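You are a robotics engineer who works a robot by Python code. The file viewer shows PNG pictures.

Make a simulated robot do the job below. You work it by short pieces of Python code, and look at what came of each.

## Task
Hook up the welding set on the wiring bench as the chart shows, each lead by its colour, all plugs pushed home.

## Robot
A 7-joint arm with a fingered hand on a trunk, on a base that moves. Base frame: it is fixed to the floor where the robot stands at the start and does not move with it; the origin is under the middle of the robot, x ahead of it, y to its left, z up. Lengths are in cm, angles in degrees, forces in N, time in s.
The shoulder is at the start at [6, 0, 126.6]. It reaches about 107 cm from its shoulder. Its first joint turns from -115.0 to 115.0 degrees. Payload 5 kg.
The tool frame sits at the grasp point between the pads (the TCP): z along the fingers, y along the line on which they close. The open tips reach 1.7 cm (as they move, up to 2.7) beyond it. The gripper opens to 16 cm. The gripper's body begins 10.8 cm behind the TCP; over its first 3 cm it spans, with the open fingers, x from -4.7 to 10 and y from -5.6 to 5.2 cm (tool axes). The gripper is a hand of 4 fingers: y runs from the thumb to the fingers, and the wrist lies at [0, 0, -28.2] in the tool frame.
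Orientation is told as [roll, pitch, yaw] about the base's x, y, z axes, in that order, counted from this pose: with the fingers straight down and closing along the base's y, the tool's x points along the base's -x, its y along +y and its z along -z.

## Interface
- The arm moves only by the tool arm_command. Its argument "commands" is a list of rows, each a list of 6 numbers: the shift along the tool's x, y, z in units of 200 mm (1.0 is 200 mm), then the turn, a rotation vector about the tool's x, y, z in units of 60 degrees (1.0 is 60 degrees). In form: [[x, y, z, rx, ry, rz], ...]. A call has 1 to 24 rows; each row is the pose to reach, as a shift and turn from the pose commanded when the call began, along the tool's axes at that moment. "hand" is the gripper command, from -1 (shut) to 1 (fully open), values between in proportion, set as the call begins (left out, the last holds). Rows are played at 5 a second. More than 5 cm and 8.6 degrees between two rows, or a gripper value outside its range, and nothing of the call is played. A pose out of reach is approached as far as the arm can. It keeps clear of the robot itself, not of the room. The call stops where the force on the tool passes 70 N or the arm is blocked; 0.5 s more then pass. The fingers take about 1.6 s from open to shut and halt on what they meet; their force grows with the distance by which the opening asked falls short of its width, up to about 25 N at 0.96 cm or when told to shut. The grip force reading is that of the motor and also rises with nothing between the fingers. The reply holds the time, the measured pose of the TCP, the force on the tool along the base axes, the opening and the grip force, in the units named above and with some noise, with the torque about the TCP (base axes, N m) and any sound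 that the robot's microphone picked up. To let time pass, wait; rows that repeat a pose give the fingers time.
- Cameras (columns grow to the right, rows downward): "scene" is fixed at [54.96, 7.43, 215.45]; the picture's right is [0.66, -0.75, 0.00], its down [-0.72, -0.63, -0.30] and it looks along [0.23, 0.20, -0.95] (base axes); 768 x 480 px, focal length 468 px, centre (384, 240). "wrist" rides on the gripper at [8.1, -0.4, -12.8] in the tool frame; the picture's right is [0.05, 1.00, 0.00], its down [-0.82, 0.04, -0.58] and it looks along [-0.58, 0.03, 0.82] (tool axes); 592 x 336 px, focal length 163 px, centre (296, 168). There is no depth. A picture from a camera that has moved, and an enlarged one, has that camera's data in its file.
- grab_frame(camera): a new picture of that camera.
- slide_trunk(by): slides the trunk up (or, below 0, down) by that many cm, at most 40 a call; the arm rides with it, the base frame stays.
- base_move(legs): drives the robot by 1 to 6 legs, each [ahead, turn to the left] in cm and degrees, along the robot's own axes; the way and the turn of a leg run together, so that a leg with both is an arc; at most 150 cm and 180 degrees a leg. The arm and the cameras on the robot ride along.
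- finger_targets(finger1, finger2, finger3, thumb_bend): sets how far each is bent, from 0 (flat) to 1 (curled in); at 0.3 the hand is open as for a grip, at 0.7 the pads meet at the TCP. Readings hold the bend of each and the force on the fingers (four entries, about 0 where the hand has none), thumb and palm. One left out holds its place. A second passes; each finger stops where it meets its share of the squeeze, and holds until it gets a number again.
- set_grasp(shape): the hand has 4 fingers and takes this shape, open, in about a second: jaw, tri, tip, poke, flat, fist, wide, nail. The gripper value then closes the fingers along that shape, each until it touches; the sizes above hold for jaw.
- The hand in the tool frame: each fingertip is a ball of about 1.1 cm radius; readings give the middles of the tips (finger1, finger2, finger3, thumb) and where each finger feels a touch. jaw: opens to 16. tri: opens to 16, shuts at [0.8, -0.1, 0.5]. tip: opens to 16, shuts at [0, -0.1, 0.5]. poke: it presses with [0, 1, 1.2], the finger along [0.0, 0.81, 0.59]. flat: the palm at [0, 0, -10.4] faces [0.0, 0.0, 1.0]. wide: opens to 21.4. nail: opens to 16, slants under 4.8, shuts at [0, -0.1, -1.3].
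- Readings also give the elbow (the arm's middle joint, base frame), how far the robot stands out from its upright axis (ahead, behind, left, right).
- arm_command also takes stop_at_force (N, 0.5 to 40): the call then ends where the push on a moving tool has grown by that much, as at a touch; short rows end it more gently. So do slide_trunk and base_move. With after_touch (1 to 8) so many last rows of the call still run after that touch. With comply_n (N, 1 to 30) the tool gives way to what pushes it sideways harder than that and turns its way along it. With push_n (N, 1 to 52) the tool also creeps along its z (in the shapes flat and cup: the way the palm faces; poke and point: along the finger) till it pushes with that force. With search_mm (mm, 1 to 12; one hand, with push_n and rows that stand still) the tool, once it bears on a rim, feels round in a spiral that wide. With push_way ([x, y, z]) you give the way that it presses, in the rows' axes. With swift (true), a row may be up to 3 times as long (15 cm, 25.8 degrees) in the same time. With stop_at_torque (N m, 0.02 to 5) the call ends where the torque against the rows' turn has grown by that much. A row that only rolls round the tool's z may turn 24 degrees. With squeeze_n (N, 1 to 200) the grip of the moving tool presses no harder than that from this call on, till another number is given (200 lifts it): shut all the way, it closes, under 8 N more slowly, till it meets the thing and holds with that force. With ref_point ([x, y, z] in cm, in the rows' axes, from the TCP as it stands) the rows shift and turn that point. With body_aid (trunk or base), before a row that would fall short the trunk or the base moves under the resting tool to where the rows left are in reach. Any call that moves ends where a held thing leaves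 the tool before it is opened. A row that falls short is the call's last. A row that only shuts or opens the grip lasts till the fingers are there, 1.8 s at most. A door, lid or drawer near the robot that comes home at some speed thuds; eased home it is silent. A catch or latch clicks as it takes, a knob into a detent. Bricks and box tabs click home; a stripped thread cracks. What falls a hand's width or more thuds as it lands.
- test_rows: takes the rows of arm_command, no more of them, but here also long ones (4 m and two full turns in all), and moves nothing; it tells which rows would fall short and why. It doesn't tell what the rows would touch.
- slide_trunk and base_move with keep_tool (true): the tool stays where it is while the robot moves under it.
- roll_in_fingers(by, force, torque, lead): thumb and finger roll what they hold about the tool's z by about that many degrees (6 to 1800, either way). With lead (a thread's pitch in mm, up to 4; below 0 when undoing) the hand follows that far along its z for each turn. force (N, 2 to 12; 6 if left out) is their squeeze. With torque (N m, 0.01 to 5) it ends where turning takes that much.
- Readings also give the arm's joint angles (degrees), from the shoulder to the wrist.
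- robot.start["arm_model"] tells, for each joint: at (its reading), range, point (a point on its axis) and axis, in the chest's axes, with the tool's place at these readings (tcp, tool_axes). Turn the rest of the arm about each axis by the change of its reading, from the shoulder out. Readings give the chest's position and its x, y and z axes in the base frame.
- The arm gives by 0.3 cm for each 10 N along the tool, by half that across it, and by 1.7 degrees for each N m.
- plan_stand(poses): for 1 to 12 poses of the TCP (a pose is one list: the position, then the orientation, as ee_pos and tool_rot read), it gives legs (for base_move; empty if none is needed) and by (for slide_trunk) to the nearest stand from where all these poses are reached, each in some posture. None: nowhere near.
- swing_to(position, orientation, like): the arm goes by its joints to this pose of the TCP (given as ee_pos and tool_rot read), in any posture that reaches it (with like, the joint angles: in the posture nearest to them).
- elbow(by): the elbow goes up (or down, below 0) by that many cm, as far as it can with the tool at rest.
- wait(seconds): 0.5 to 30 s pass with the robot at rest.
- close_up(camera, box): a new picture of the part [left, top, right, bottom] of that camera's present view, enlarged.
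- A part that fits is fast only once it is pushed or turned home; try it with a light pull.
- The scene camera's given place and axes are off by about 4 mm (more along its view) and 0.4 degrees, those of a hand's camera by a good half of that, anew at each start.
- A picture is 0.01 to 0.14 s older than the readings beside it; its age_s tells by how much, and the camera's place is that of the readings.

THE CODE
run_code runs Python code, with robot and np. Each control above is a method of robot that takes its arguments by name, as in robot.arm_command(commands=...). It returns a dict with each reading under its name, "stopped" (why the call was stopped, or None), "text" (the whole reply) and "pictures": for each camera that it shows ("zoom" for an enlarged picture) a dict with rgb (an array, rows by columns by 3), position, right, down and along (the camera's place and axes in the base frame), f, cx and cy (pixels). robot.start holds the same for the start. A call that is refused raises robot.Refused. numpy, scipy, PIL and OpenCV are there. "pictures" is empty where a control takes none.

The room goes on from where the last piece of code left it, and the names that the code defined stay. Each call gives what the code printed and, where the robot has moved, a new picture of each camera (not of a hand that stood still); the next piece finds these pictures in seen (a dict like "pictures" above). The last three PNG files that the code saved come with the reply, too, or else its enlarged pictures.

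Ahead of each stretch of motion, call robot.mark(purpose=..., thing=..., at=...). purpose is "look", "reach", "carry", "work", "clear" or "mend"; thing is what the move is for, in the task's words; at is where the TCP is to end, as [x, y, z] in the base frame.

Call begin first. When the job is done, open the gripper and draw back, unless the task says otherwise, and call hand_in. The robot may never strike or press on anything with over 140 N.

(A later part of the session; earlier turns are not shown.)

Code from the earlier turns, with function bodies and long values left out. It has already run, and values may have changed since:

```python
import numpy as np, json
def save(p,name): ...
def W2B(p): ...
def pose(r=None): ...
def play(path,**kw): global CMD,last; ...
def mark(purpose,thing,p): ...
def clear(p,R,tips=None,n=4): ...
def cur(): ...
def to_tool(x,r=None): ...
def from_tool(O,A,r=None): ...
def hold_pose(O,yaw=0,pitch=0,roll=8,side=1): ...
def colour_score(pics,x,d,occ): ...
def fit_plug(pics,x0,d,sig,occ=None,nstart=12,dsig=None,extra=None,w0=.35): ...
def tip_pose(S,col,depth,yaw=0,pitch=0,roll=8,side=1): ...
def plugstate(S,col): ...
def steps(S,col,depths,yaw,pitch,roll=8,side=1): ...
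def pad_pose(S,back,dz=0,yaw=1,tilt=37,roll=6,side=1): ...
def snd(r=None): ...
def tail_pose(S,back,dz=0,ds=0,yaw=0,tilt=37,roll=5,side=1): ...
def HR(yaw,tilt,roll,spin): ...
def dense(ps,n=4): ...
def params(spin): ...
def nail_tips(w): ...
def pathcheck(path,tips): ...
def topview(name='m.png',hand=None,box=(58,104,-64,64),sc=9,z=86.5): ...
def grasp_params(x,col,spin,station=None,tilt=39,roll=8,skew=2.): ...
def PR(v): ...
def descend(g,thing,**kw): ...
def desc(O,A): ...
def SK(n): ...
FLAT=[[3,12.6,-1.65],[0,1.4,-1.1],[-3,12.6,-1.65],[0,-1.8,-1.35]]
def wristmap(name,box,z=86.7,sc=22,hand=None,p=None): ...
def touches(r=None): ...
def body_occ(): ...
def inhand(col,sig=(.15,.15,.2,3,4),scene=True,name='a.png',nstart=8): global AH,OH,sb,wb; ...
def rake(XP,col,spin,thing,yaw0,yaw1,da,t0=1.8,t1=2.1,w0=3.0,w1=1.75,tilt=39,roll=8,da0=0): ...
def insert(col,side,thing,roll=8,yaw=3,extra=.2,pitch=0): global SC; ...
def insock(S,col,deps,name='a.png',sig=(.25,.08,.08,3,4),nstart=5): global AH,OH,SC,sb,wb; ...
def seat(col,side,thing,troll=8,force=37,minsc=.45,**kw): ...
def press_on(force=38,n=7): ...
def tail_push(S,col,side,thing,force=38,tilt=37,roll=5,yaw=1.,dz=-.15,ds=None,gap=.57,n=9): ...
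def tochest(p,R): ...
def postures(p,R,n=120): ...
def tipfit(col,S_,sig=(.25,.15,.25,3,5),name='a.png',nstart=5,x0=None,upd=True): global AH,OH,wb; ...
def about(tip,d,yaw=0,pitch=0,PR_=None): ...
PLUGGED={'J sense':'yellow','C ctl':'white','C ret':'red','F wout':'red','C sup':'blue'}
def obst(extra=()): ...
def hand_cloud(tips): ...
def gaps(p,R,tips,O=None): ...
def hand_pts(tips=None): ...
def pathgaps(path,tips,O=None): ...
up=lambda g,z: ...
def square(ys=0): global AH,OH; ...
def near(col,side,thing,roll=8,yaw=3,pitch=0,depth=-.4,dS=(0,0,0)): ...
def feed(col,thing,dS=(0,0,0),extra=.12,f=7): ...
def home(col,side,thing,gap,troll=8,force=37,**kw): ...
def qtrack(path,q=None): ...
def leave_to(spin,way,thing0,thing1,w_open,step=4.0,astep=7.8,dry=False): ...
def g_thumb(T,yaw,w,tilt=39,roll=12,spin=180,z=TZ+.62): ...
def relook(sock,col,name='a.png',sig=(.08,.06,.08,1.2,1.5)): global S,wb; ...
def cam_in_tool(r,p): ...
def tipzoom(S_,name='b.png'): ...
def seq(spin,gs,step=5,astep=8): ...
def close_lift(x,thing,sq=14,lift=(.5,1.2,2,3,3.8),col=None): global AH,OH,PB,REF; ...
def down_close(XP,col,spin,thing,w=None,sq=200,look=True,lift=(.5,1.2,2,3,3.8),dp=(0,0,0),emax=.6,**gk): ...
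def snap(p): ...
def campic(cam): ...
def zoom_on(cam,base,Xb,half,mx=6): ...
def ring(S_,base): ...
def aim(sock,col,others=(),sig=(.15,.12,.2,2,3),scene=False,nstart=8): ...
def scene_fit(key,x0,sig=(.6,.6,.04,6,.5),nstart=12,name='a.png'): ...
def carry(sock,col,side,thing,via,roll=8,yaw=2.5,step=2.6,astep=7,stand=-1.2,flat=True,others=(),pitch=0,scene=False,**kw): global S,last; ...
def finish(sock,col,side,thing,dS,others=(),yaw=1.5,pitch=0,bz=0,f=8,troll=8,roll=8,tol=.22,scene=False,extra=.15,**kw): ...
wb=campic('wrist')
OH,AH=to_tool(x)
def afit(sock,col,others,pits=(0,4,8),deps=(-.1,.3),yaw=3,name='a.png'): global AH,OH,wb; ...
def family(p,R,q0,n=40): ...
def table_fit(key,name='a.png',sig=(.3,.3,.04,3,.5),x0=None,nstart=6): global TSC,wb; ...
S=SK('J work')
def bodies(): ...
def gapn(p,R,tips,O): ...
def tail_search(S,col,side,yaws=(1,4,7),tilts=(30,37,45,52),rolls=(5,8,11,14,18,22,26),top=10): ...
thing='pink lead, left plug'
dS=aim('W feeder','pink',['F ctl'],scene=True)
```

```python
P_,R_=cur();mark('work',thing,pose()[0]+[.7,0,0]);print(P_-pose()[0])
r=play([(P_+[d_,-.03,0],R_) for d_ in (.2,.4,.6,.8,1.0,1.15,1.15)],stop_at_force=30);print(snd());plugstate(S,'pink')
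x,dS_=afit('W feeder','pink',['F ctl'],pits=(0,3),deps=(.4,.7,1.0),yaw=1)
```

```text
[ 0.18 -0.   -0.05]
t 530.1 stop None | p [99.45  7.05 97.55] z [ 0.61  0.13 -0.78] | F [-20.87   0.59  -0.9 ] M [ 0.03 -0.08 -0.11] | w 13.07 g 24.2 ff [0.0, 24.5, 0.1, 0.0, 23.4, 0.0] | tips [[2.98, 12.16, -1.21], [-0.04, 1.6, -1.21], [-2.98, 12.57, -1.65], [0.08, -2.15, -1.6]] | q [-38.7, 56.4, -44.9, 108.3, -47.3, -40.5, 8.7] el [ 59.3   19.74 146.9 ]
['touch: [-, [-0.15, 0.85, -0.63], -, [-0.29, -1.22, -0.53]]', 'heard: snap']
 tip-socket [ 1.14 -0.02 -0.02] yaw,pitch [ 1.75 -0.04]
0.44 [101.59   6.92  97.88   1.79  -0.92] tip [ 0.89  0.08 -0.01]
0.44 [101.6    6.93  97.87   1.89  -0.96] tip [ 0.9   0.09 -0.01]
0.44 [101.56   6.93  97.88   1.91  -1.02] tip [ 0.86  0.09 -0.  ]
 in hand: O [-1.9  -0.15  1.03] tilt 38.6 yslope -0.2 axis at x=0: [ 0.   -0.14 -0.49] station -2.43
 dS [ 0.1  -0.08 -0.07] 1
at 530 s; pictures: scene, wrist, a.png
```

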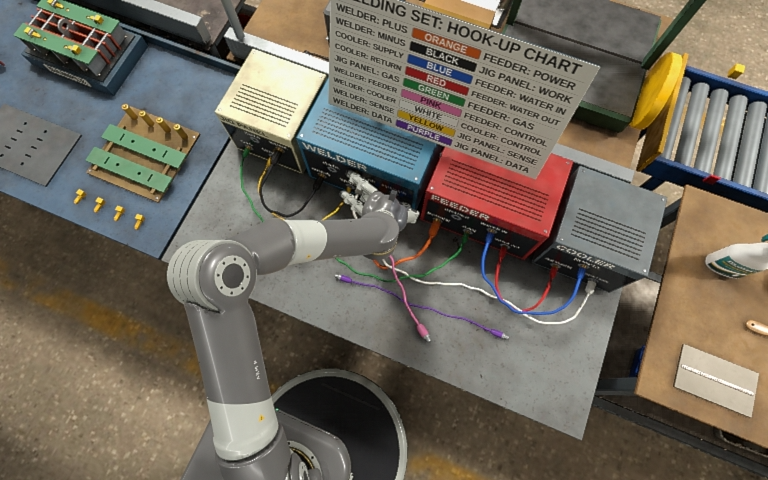

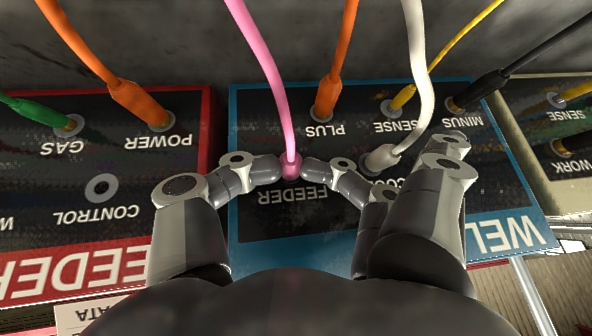

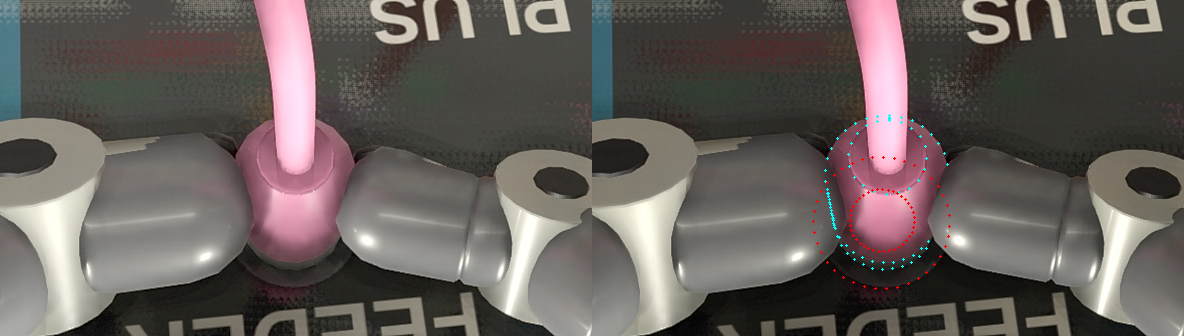

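```python
P_,R_=cur();mark('work',thing,pose()[0]+[-.2,0,0]);print(P_-pose()[0])
r=play([(P_+[d_,0,0],R_) for d_ in (-.3,-.55,-.68,-.68)]);print(snd());plugstate(S,'pink')
x,dS_=afit('W feeder','pink',['F ctl'],pits=(0,),deps=(.7,1.0),yaw=1)
PLUGGED['W feeder']='pink'
topview('m.png')
```

```text
[ 0.42  0.01 -0.13]
t 531.0 stop None | p [99.44  7.06 97.57] z [ 0.61  0.13 -0.78] | F [-6.04  0.84 -1.9 ] M [ 0.02 -0.07 -0.06] | w 13.08 g 21.4 ff [0.0, 21.5, 0.0, 0.0, 21.4, 0.0] | tips [[2.98, 12.16, -1.21], [-0.04, 1.6, -1.21], [-2.98, 12.57, -1.65], [0.02, -2.13, -1.43]] | q [-38.9, 56.2, -45.0, 108.7, -46.7, -40.5, 8.2] el [ 59.11  19.81 147.04]
['touch: [-, [0.01, 0.82, -0.66], -, [-0.16, -1.14, -0.64]]']
 tip-socket [ 0.99  0.03 -0.04] yaw,pitch [ 1.95 -0.62]
0.46 [101.55   6.94  97.89   2.14  -0.63] tip [0.73 0.14 0.03]
0.46 [101.6    6.94  97.88   2.04  -0.47] tip [0.79 0.14 0.02]
 in hand: O [-1.87 -0.15  1.02] tilt 38.7 yslope -0.1 axis at x=0: [ 0.   -0.15 -0.48] station -2.40
 dS [ 0.22 -0.11 -0.08] 1
at 531 s; pictures: scene, wrist, a.png, m.png
```

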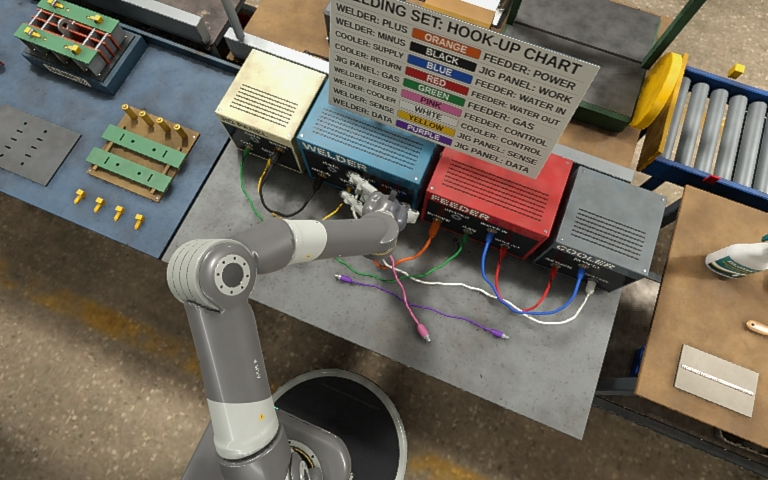

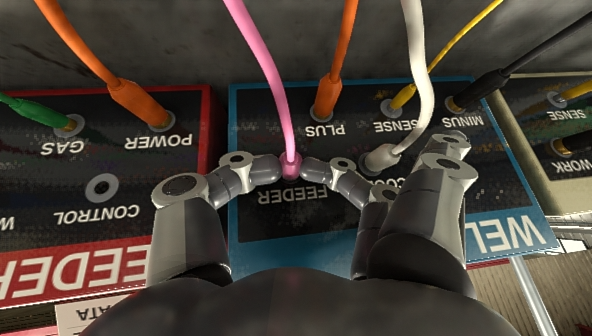

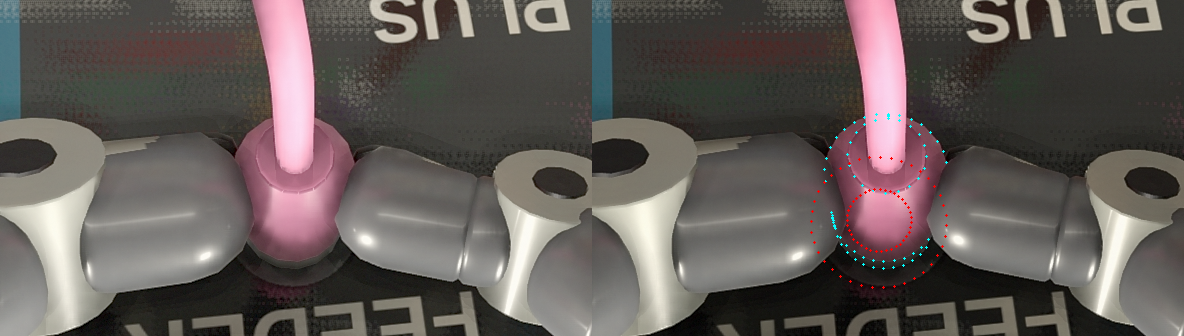

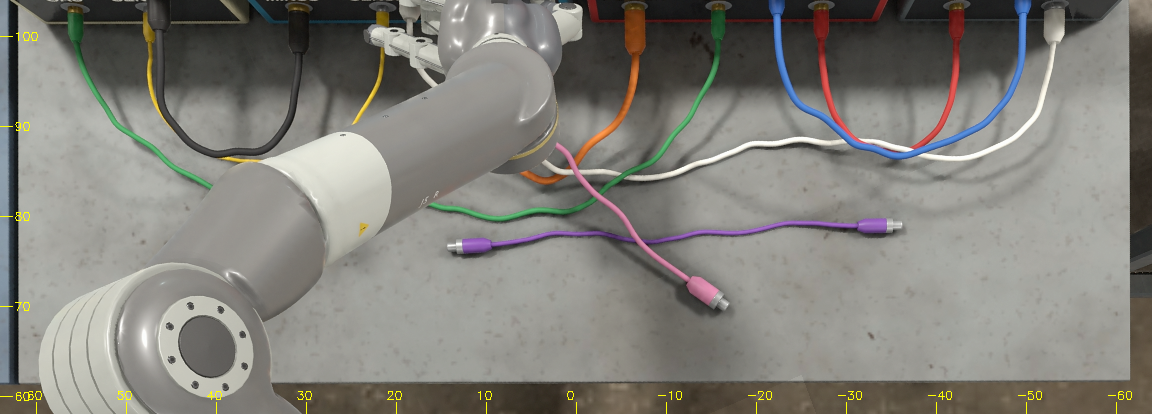

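```python
XP=scene_fit('pinkR',[70.6,-15.5,-128],sig=(.8,.8,.04,8,.5))
g=grasp_params(XP,'pink',0,station=2.4,tilt=38,roll=7,skew=1.5);print(g,params(0))
way=[[92,5.5,102.5,-6,38,9,0],[84,0,102,-45,38,8,0],[76,-9,97,-98,38,7,0],[g[0]+.5,g[1]+.7,92.8,g[3]+5,38,7,0],list(up(g,4))]
leave_to(0,way,'','',2.5,dry=True)
seq(0,way+[g,up(g,4),[78,-16,96,-95,38,8,0],[86,-15,100,-45,38,8,0],[93,-12,99,-8,38,8,0],[98.5,-11.1,97.6,2,38,8,0]])
topview('m.png',hand=[clear(*PR(g),nail_tips(2.5))],box=(58,104,-40,25),sc=14)
```

```text
pinkR [  70.47  -15.81   87.05 -125.15   -0.25] score 0.59
[  71.85  -13.84   86.57 -123.65   38.      7.      0.  ] [99.51  6.9  97.62  2.2  37.93  8.12  0.  ]
 rows 17 | plugs (3.14, 'f1', 7) | panel (5.81, 'f3', 0) | table (4.0, 'thn+', 16)
 q7 6..28 end [-36.  62. -40. 111.  -7.  42.  28.] min|q6| 3
 q7 1..29 end [-18.  57. -45. 106. -51. -54.   3.] min|q6| 0
   every row is in reach
 panel: [(16.47, 'f1'), (17.19, 'w2'), (17.71, 'f12'), (19.09, 'f11')]  table: [(0.0, 'thn+'), (0.2, 'f2n+'), (0.28, 'thh2'), (0.31, 'th'), (0.33, 'f1')]
at 531 s; pictures: scene, wrist, a.png, m.png
```

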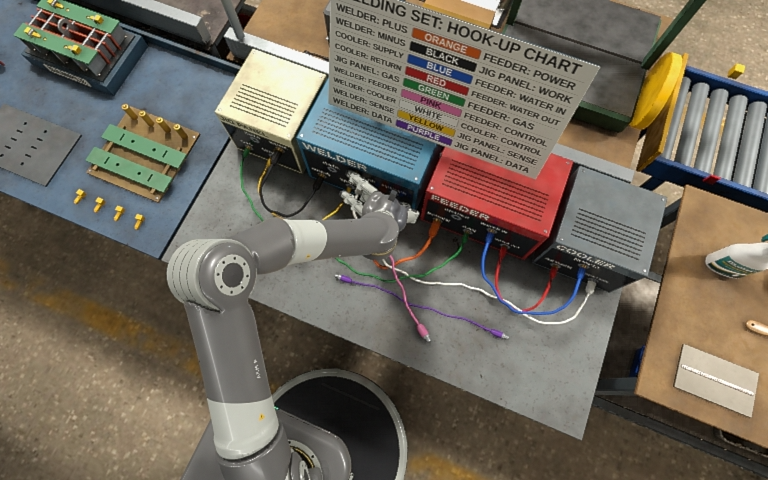

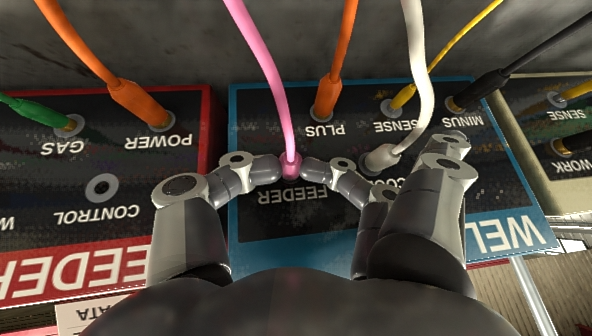

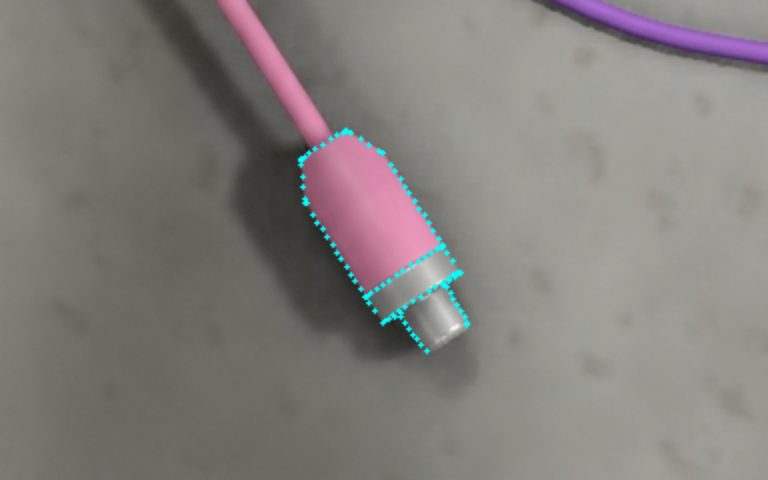

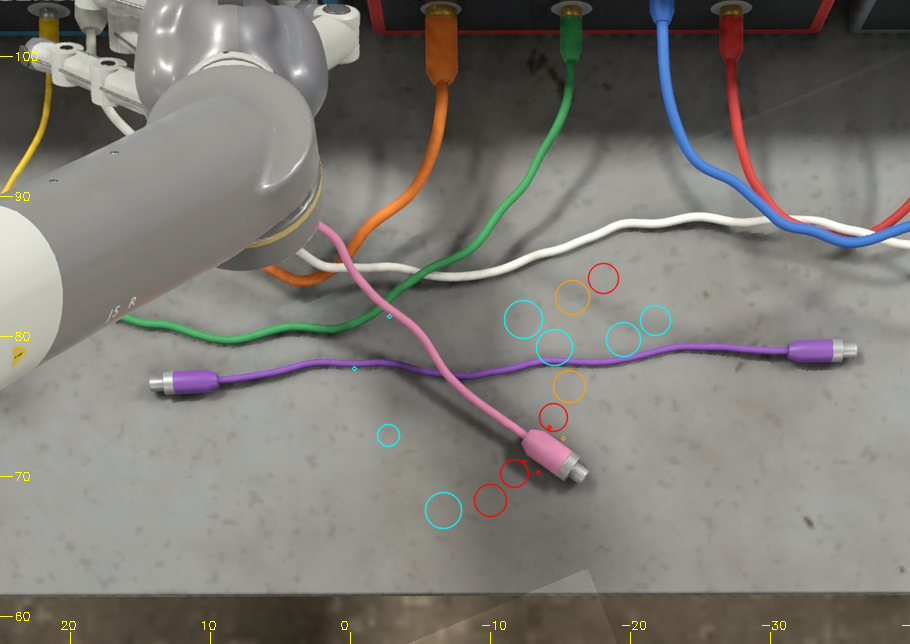

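```python
P_,R_=cur();a0=pose()[0][0]
r=play([(P_+[d_,0,0],R_) for d_ in (-.25,-.45,-.45,-.45)]);print(snd());Fp=W2B(r['contact_force'])[0];print('pull',Fp,'moved',pose()[0][0]-a0)
if Fp>1.5:
    r=leave_to(0,way,'pink lead, left plug','pink lead, right plug',2.5)
    XP=table_fit('pinkR',x0=XP)
    g=grasp_params(XP,'pink',0,station=2.4,tilt=38,roll=7,skew=1.5)
    save(zoom_on('scene',campic('scene'),SK('W feeder')+[-2,0,0],4),'b.png')
```

```text
t 531.9 stop None | p [99.36  7.15 97.55] z [ 0.61  0.13 -0.78] | F [3.13 1.49 0.3 ] M [-0.01  0.01  0.02] | w 13.08 g 19.2 ff [0.0, 19.9, 0.0, 0.0, 18.6, 0.1] | tips [[2.98, 12.16, -1.21], [-0.04, 1.6, -1.21], [-2.98, 12.57, -1.65], [-0.03, -2.04, -1.44]] | q [-39.5, 56.4, -45.8, 109.1, -46.2, -41.3, 8.4] el [ 59.22  20.   147.13]
['mean force: [2.54, 2.64, -0.21]', 'touch: [-, [0.0, 0.81, -0.65], -, [-0.07, -1.19, -0.71]]']
pull 3.1274328457192437 moved -0.08872140265076212
 rows 17 | plugs (3.14, 'f1', 7) | panel (5.83, 'f3', 0) | table (4.0, 'thn+', 16)
 q7 7..29 end [-35.  62. -39. 111.  -8.  42.  29.] min|q6| 3
t 533.4 stop None | p [ 91.35   5.18 102.56] z [ 0.63  0.03 -0.78] | F [ 0.32 -0.32 -0.4 ] M [ 0.01 -0.   -0.02] | w 2.5 g 0.0 ff [0.0, 0.0, 0.1, 0.0, 0.1, 0.0] | tips [[2.98, 12.16, -1.21], [-0.07, 2.29, -1.05], [-2.98, 12.57, -1.47], [-0.01, -2.53, -1.37]] | q [-49.8, 45.7, -51.7, 125.3, -41.3, -34.9, 6.3] el [ 52.56  21.19 153.3 ]
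t 537.1 stop None | p [ 72.02 -14.15  90.44] z [-0.26 -0.57 -0.78] | F [-0.22  0.6   0.7 ] M [ 0.04 -0.04 -0.01] | w 2.5 g 0.0 ff [0.0, 0.1, 0.1, 0.0, 0.0, 0.0] | tips [[2.98, 12.16, -1.21], [-0.07, 2.29, -1.05], [-2.98, 12.57, -1.47], [-0.01, -2.53, -1.37]] | q [-34.8, 62.0, -39.2, 111.0, -8.1, 42.1, 29.1] el [ 61.79  18.52 143.34]
[]
pinkR [  70.5   -15.8    87.   -124.93   -0.33] moved [ 0.03  0.01 -0.06  0.22 -0.08] score 0.57
at 537 s; pictures: scene, wrist, a.png, b.png
```

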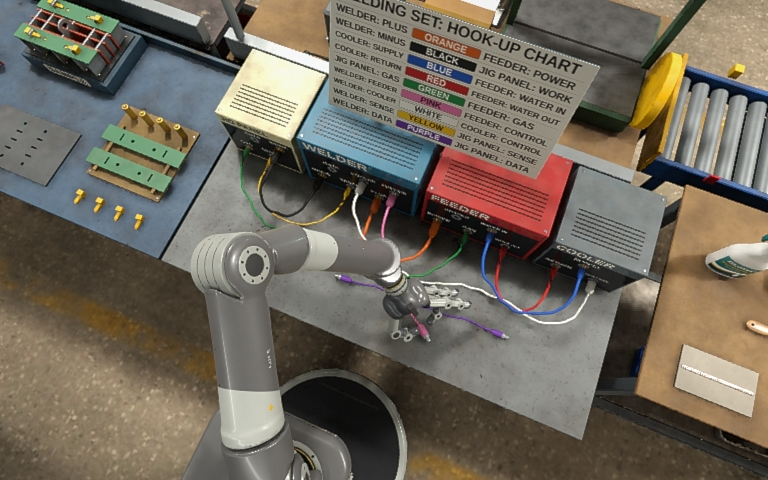

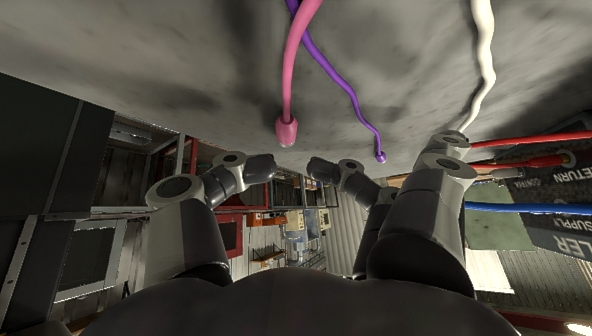

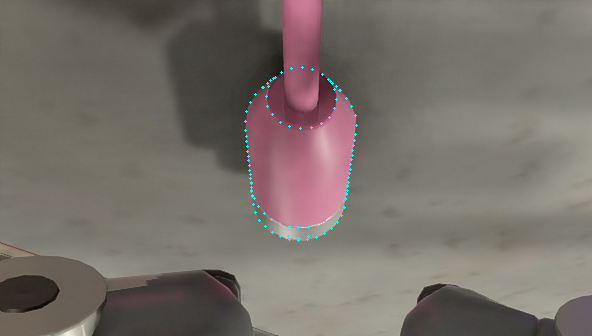

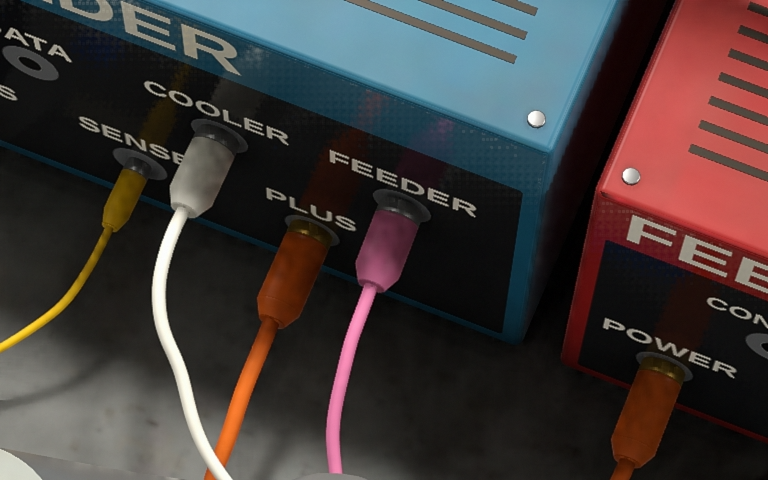

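```python
thing='pink lead, right plug'
if TSC>.4:
    r=down_close(XP,'pink',0,thing,station=2.4,tilt=38,roll=7,skew=1.5,emax=.3)
Sf=SK('F ctl')
for ro in (4,8,12):
    w=tip_pose(Sf,'pink',1.0,1.5,0,ro,1);print(ro,gaps(*w,FLAT),'||',gaps(*w,FLAT,bodies())[:22])
```

```text
t 538.2 stop None | p [ 72.14 -13.86  87.44] z [-0.26 -0.57 -0.78] | F [ 0.35  0.1  -0.6 ] M [0.03 0.03 0.02] | w 2.5 g 0.1 ff [0.0, 0.0, 0.1, 0.1, 0.1, 0.0] | tips [[2.98, 12.16, -1.21], [-0.07, 2.29, -1.05], [-2.98, 12.57, -1.47], [-0.01, -2.53, -1.37]] | q [-33.9, 65.7, -37.4, 108.9, -6.6, 40.7, 30.6] el [ 62.94  19.03 140.93]
t 539.8 stop stopped in row 5: the force on the tool changed by as much as was asked; the commanded pose now lies on the row's line, as far along as the tool got | p [ 71.85 -13.91  86.71] z [-0.26 -0.57 -0.78] | F [-0.51  0.69  2.1 ] M [0.05 0.03 0.  ] | w 2.44 g 0.1 ff [0.0, 0.1, 0.0, 0.0, 2.1, 0.0] | tips [[2.98, 12.16, -1.21], [-0.07, 2.29, -1.05], [-2.98, 12.57, -1.47], [0.01, -2.5, -1.34]] | q [-33.5, 66.4, -36.9, 109.0, -5.8, 39.2, 31.2] el [ 63.    18.93 140.33]
['touch: [-, -, -, [0.74, -2.61, -0.27]]', "stopped in row 5: the force on the tool changed by as much as was asked; the commanded pose now lies on the row's line, as far along as the tool got"]
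 above plan by [-0.13  0.05  0.18]
t 541.1 stop None | p [ 71.9  -14.05  86.66] z [-0.25 -0.57 -0.78] | F [ 1.68 -0.34  3.3 ] M [-0.11 -0.43  0.05] | w 1.45 g 24.5 ff [3.6, 14.6, 0.0, 0.1, 15.5, 0.0] | tips [[3.03, 11.36, -0.64], [0.03, 1.71, -1.16], [-3.0, 10.87, -0.25], [0.02, -2.04, -1.4]] | q [-33.8, 66.4, -37.1, 109.3, -5.6, 38.6, 31.7] el [ 62.93  18.99 140.59]
['mean force: [0.3, 0.28, 2.11]', 'touch: [[3.59, 11.31, 0.09], [0.03, 1.08, -0.77], -, [0.13, -1.07, -0.9]]']
 on bench [  70.5   -15.86   86.99 -124.73   -0.79] score 0.41 z-true -0.06
t 542.6 stop None | p [ 71.83 -14.    90.37] z [-0.26 -0.56 -0.79] | F [-0.51 -0.25  0.3 ] M [0.01 0.03 0.01] | w 1.25 g 11.1 ff [0.0, 9.3, 0.1, 0.1, 10.2, 0.1] | tips [[2.95, 9.32, 0.45], [0.01, 1.72, -1.05], [-2.99, 9.25, 0.39], [0.02, -2.04, -1.4]] | q [-34.9, 61.7, -39.0, 111.7, -7.8, 41.4, 29.3] el [ 61.64  18.84 143.49]
['touch: [-, [0.2, 0.9, -0.89], -, [0.08, -1.18, -1.09]]']
plug [  70.38  -15.9    90.64 -124.82    0.01] score 0.44 n 1
plug [  70.39  -15.83   90.65 -125.16   -0.24] score 0.50 n 2
 in hand: O [-2.02 -0.16  1.18] tilt 37.8 yslope -1.7 axis at x=0: [ 0.   -0.08 -0.38] station -2.56
4 plugs 3.24 thh2-thh1 | panel 0.62 f3 | table 10.92 f1 || plugs 3.24 thh2-thh1 |
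8 plugs 2.73 thh1 | panel 0.61 f3 | table 11.15 thn+ || plugs 2.87 thh2-thh1 |
12 plugs 2.20 thh1 | panel 0.60 f3 | table 11.06 thh2 || plugs 2.40 thh1 | pane
at 543 s; pictures: scene, wrist, b.png, a.png
```

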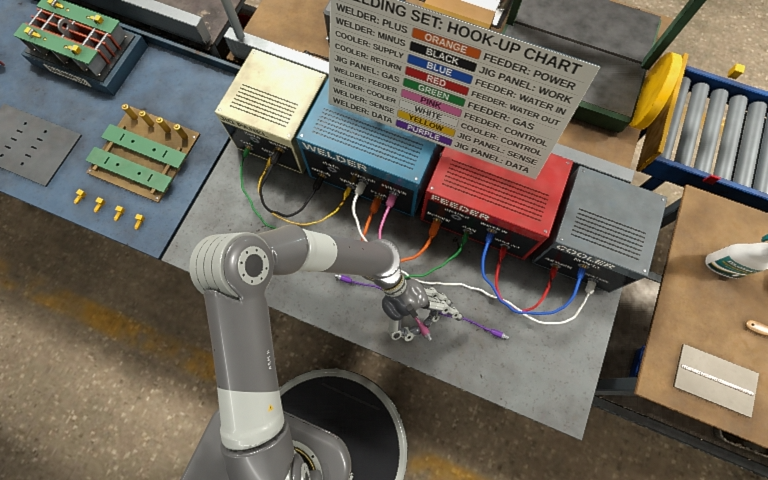

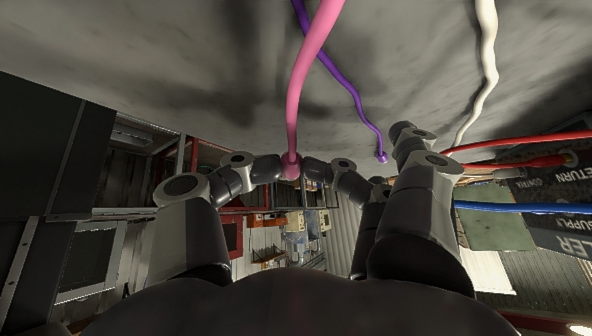

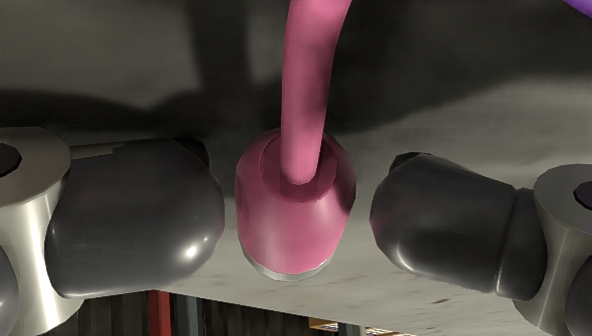

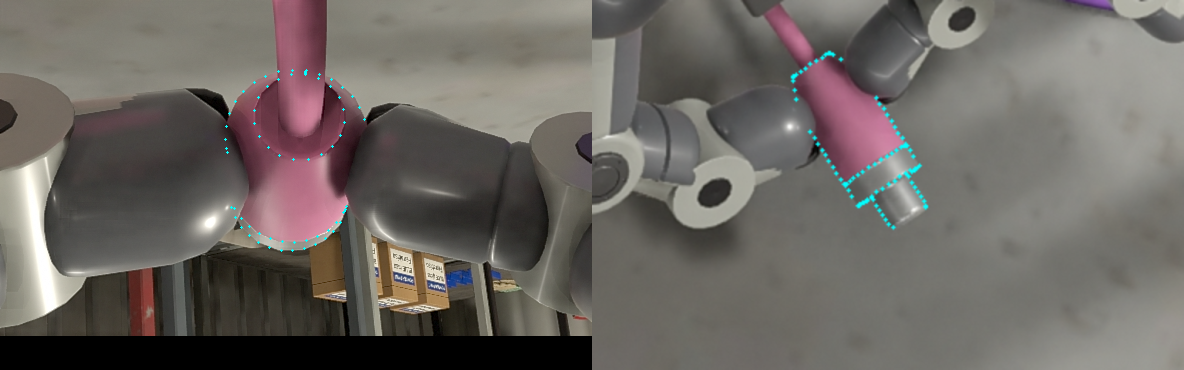

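```python
dS=carry('F ctl','pink',1,thing,via=[[76.5,-16,96,-97],[85,-14.5,100,-48],[93.5,-11.8,99,-10]],yaw=1.5,roll=8,others=['W data'])
tipzoom(S+dS)
```

```text
rows 21 | plugs (2.99, 'thh1', 20) | panel (2.81, 'f3', 20) | table (4.52, 'f2n+', 0)
t 548.2 stop None | p [ 97.11 -11.23  97.7 ] z [ 0.61  0.14 -0.78] | F [-0.47 -0.16 -0.5 ] M [0.02 0.03 0.03] | w 13.13 g 9.0 ff [0.1, 8.8, 0.1, 0.1, 9.6, 0.0] | tips [[2.97, 12.26, -1.29], [0.03, 1.7, -1.2], [-3.01, 12.55, -1.57], [0.02, -2.04, -1.4]] | q [-21.4, 59.5, -50.0, 108.4, -47.2, -60.1, 5.1] el [ 64.52  10.3  145.28]
['touch: [-, [0.19, 0.9, -0.89], -, [0.04, -1.0, -1.05]]']
plug [ 99.36 -11.29  98.03   1.42   0.28] score 0.46 n 1
 in hand: O [-1.98 -0.13  1.11] tilt 37.6 yslope -1.4 axis at x=0: [-0.   -0.07 -0.42] station -2.50
  dS [0. 0. 0.]
 tip-socket [-1.29 -0.18  0.1 ] yaw,pitch [1.42 0.28]
at 548 s; pictures: scene, wrist, a.png, b.png
```

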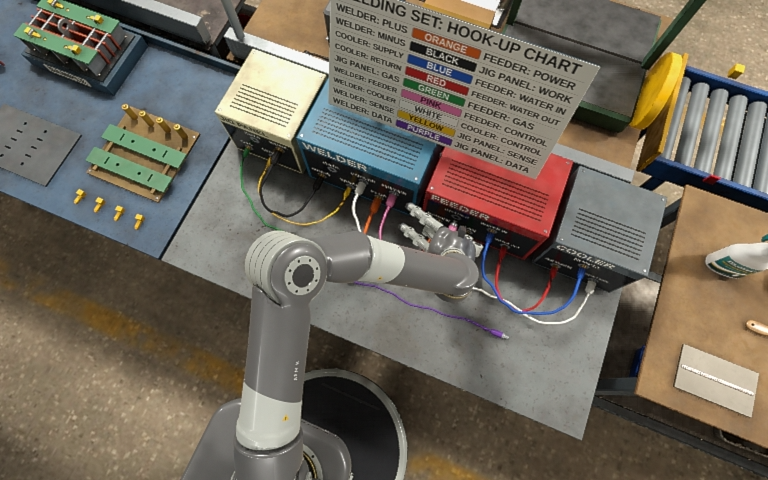

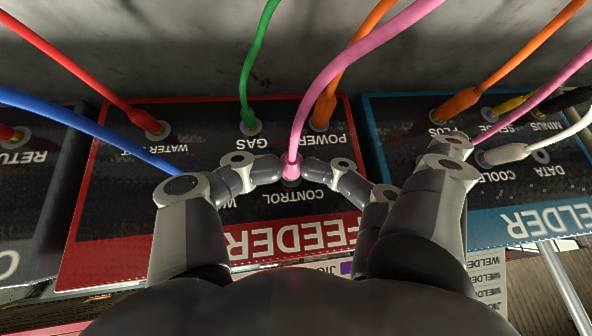

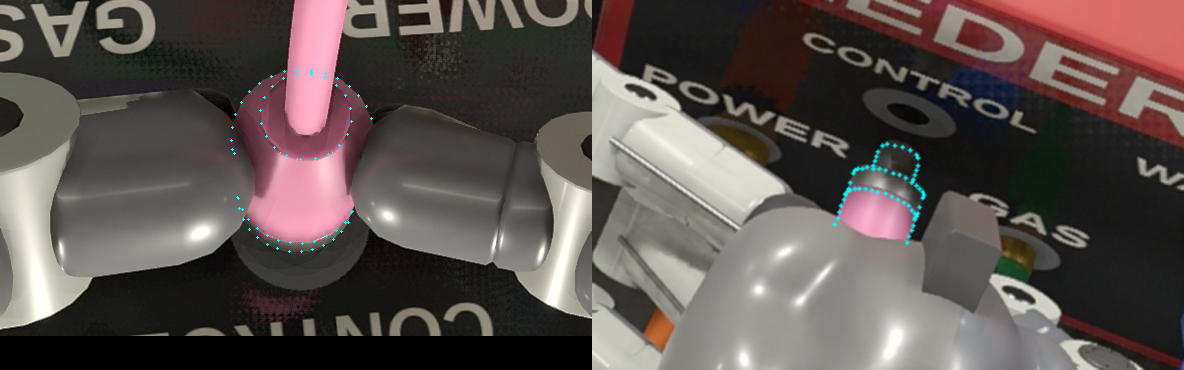

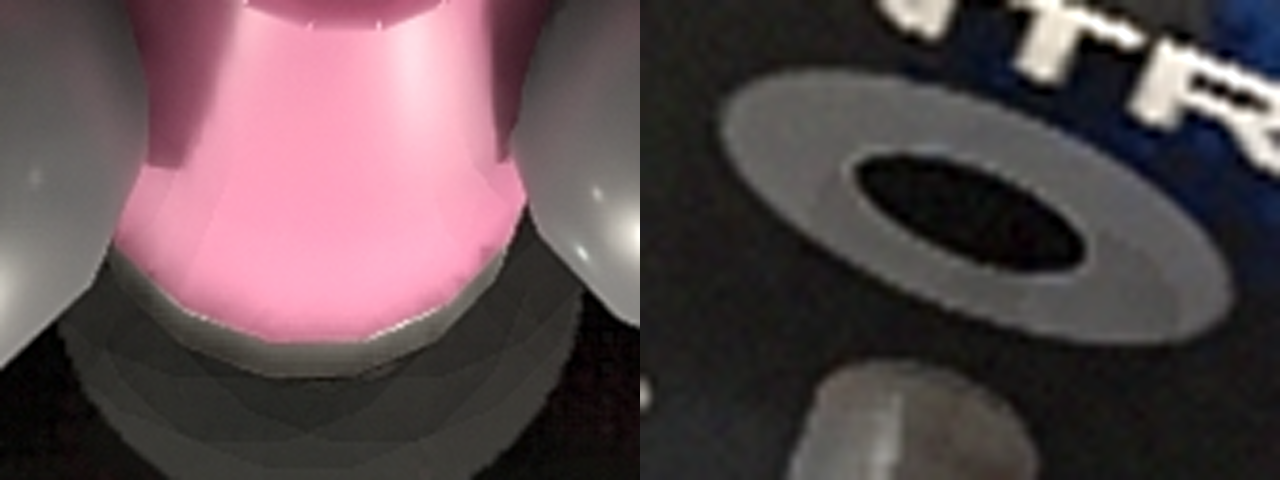

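```python
for nm in ['F ctl','F gas','F power','F wout']:
    X,inl=ring(SK(nm),wb);print(nm,X-SK(nm),inl)
x=inhand('pink',scene=True);plugstate(S,'pink')
```

```text
F ctl [ 0.6   0.06 -0.07] 0.6
F gas [ 0.04 -0.    0.02] 0.8333333333333334
F power [0.05 0.01 0.02] 0.7666666666666667
F wout [ 0.05 -0.04 -0.  ] 0.8666666666666667
plug [ 99.36 -11.29  98.03   1.48   0.26] score 0.46 n 1
plug [ 99.48 -11.29  98.01   1.32   0.44] score 0.51 n 2
 in hand: O [-2.06 -0.14  1.19] tilt 37.4 yslope -1.5 axis at x=0: [ 0.   -0.07 -0.39] station -2.60
 tip-socket [-1.18 -0.18  0.09] yaw,pitch [1.32 0.44]
at 548 s; pictures: a.png
```

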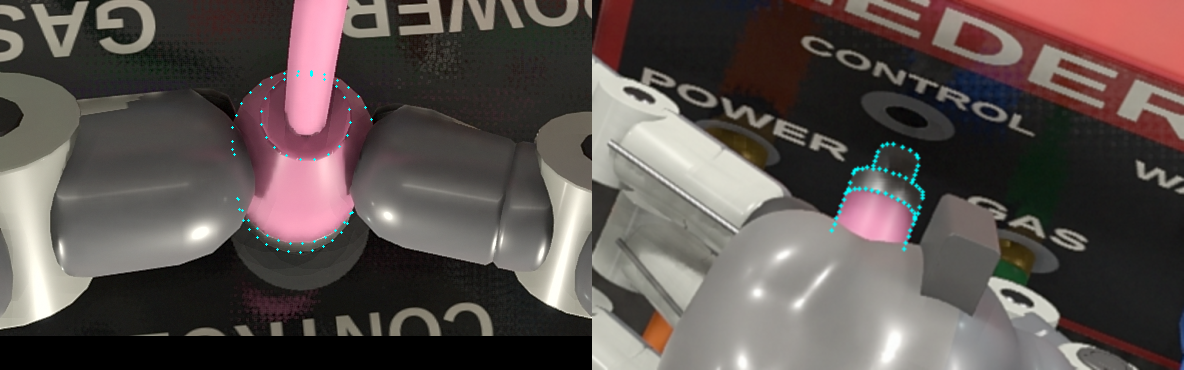

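```python
OT=['F gas','F power','F wout']
r=near('pink',1,thing,yaw=1.0,pitch=0,depth=-.38,dS=np.array([.03,0,.02]))
dS=aim('F ctl','pink',OT,scene=True);tipzoom(S+dS)
```

```text
t 549.2 stop None | p [ 98.03 -11.    97.38] z [ 0.6   0.14 -0.78] | F [ 0.25  0.76 -0.8 ] M [-0.01 -0.04 -0.01] | w 13.13 g 9.5 ff [0.0, 8.9, 0.0, 0.1, 9.6, 0.0] | tips [[2.97, 12.26, -1.29], [0.03, 1.7, -1.2], [-3.01, 12.55, -1.57], [0.02, -2.04, -1.4]] | q [-21.4, 60.0, -49.8, 106.6, -48.6, -59.0, 6.7] el [ 64.66  10.4  145.1 ]
 tip-socket [-0.29  0.06 -0.27] yaw,pitch [1.5  0.02]
plug [100.33 -11.05  97.68   1.5    0.09] score 0.42 n 1
plug [100.45 -11.06  97.67   1.29  -0.  ] score 0.45 n 2
 in hand: O [-2.1  -0.15  1.23] tilt 37.4 yslope -1.7 axis at x=0: [ 0.   -0.07 -0.38] station -2.64
   F gas [ 0.09  0.01 -0.15] inl 0.87
   F power [ 0.06  0.02 -0.14] inl 0.76
   F wout [ 0.18 -0.07 -0.21] inl 0.81
  dS [ 0.11 -0.01 -0.17]
 tip-socket [-0.31  0.06 -0.1 ] yaw,pitch [ 1.29 -0.  ]
at 549 s; pictures: scene, wrist, a.png, b.png
```

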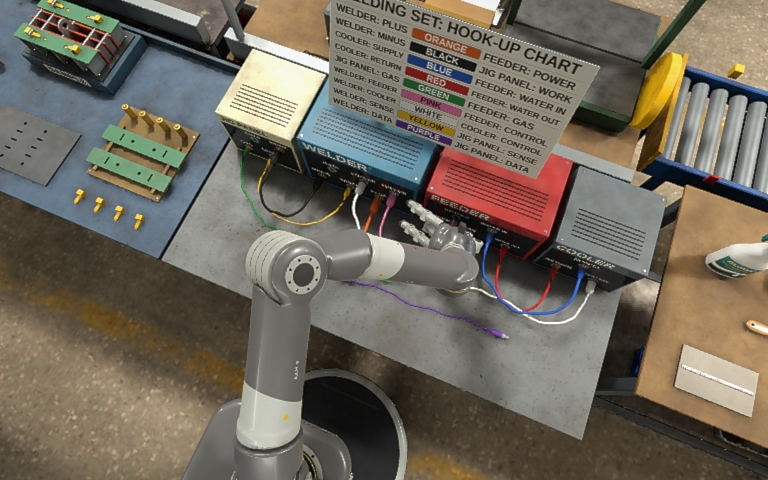

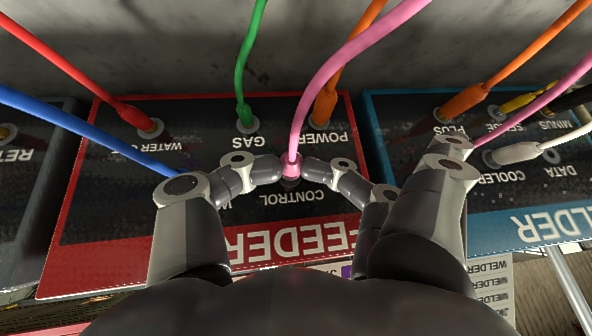

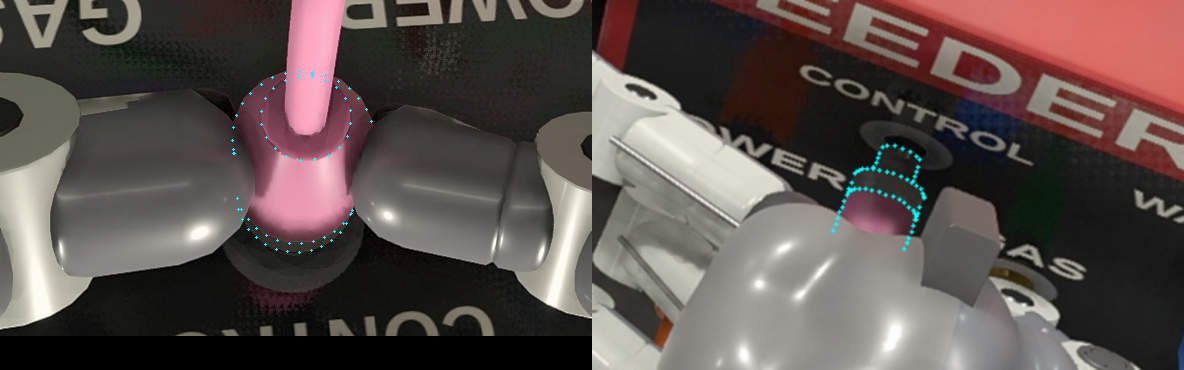

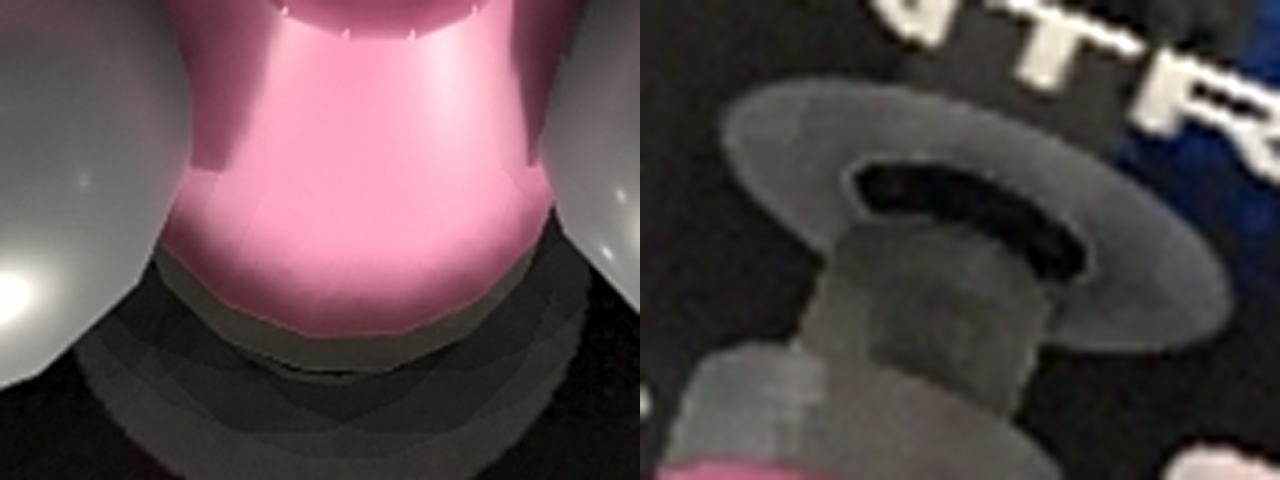

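```python
gap=feed('pink',thing,dS=dS+[-.05,-.01,.06],f=11,extra=.25);tipzoom(S,'c.png')
x,dS_=afit('F ctl','pink',OT,pits=(0,3),deps=(-.05,.25,.5),yaw=1)
```

```text
tip-socket [-0.26  0.07 -0.16] yaw,pitch [ 1.29 -0.  ]
t 550.8 stop None | p [ 98.75 -10.97  97.52] z [ 0.6   0.14 -0.78] | F [-6.52  0.37  0.4 ] M [-0.07 -0.05 -0.01] | w 13.13 g 10.3 ff [0.1, 11.0, 0.1, 0.0, 10.8, 0.0] | tips [[2.97, 12.26, -1.29], [0.03, 1.7, -1.2], [-3.01, 12.55, -1.57], [0.02, -2.04, -1.4]] | q [-20.9, 60.5, -49.6, 104.9, -49.7, -58.4, 7.9] el [ 64.7   10.28 144.82]
['touch: [-, [-0.02, 0.89, -0.67], -, [0.08, -1.11, -0.85]]']
 tip-socket [ 0.52  0.07 -0.12] yaw,pitch [ 1.19 -0.  ]
gap 0.51 score 0.40 [(1.28, 0.39), (0.51, 0.4), (0.51, 0.39)]
 tip-socket [ 0.54  0.   -0.12] yaw,pitch [0.36 1.1 ]
0.47 [100.94 -11.04  97.84   1.4    0.55] tip [0.29 0.05 0.04]
0.47 [100.95 -11.04  97.83   1.38   0.54] tip [0.29 0.05 0.04]
0.47 [100.87 -11.04  97.85   1.4    0.26] tip [0.21 0.04 0.06]
 in hand: O [-1.94 -0.13  1.07] tilt 36.9 yslope -1.4 axis at x=0: [ 0.   -0.07 -0.38] station -2.42
 dS [ 0.    0.03 -0.13] 2
at 551 s; pictures: scene, wrist, b.png, c.png, a.png
```

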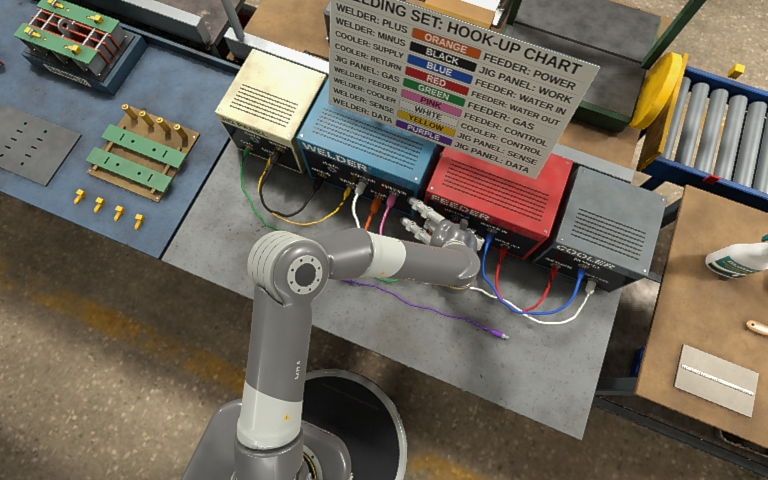

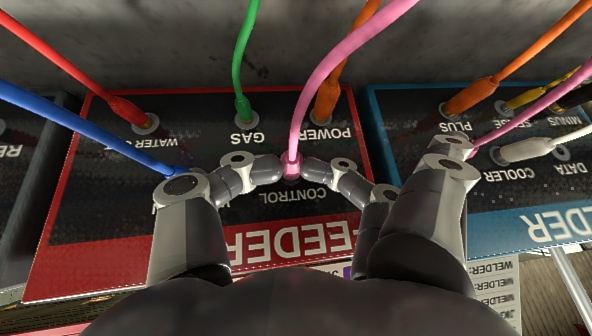

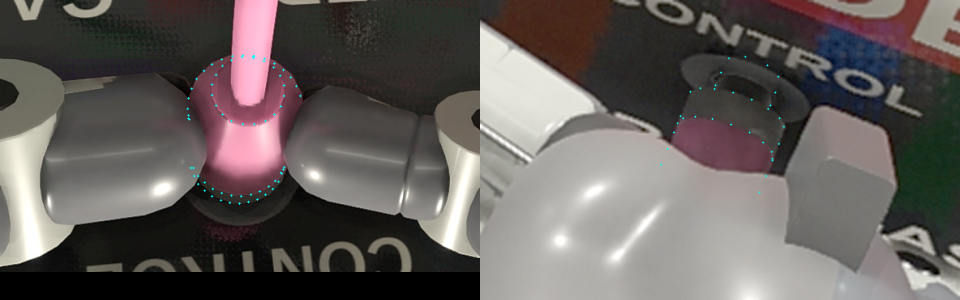

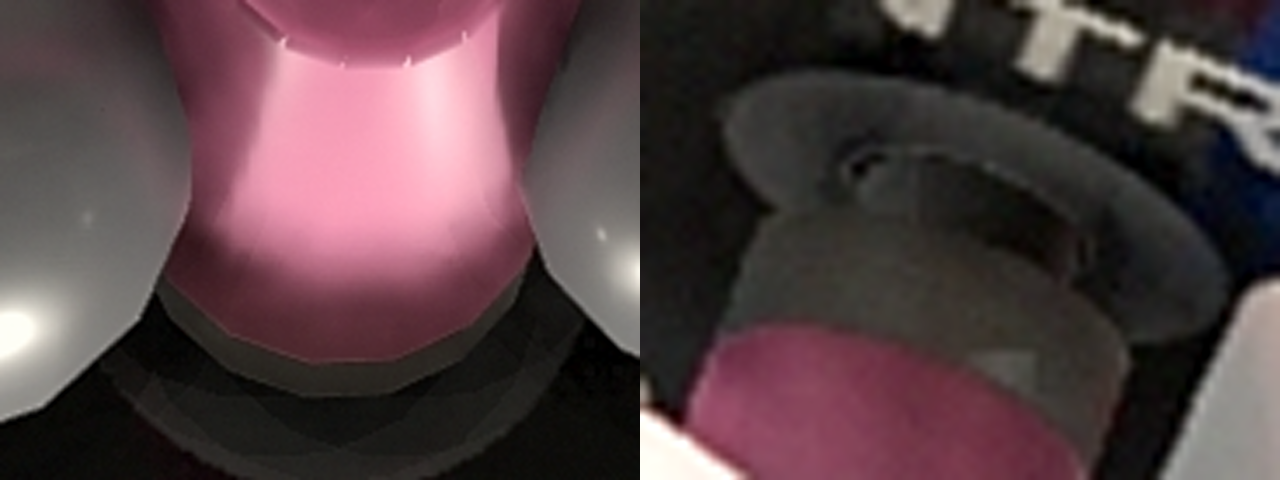

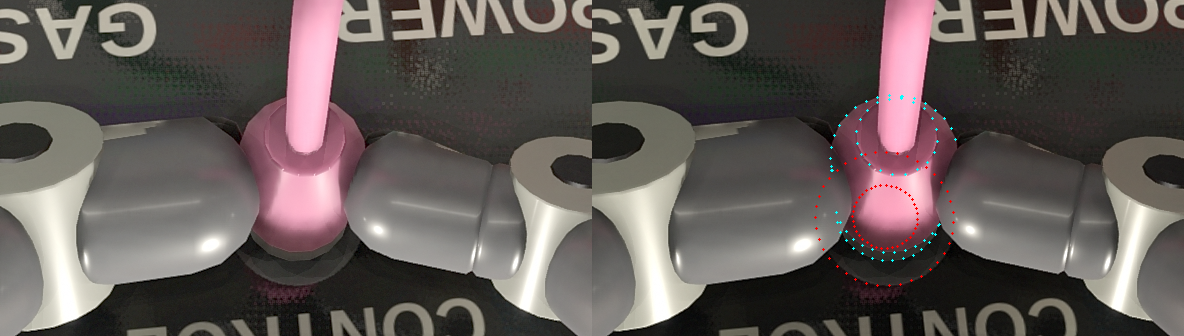

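```python
P_,R_=cur();mark('work',thing,pose()[0]+[.6,0,0]);print(P_-pose()[0])
r=play([(P_+[d_,-.02,0],R_) for d_ in (.2,.4,.6,.8,1.0,1.0)],stop_at_force=30);print(snd());plugstate(S,'pink')
x,dS_=afit('F ctl','pink',OT,pits=(0,3),deps=(.4,.7,1.0),yaw=1);tipzoom(S,'c.png')
```

```text
[ 0.14  0.   -0.06]
t 552.2 stop None | p [ 99.58 -10.94  97.75] z [ 0.6   0.14 -0.79] | F [-7.85  1.44  2.2 ] M [-0.05 -0.05  0.02] | w 13.12 g 9.8 ff [0.1, 10.6, 0.0, 0.1, 10.1, 0.0] | tips [[2.97, 12.26, -1.29], [0.05, 1.59, -1.24], [-3.01, 12.55, -1.57], [0.02, -2.04, -1.4]] | q [-20.6, 60.9, -49.4, 103.1, -50.9, -57.8, 9.3] el [ 65.01  10.05 144.63]
['touch: [-, [-0.07, 0.88, -0.39], -, [0.31, -1.07, -0.34]]']
 tip-socket [1.11 0.1  0.14] yaw,pitch [1.34 0.34]
0.55 [100.97 -11.03  97.94   0.38   3.84] tip [0.41 0.06 0.06]
0.55 [100.97 -11.03  97.93   0.34   3.87] tip [0.41 0.06 0.06]
0.54 [100.99 -11.03  97.93   0.29   3.92] tip [0.43 0.06 0.06]
 in hand: O [-1.23 -0.13  0.68] tilt 33.3 yslope -1.9 axis at x=0: [ 0.   -0.08 -0.12] station -1.47
 dS [-0.1   0.    0.02] 2
at 552 s; pictures: scene, wrist, a.png, c.png
```

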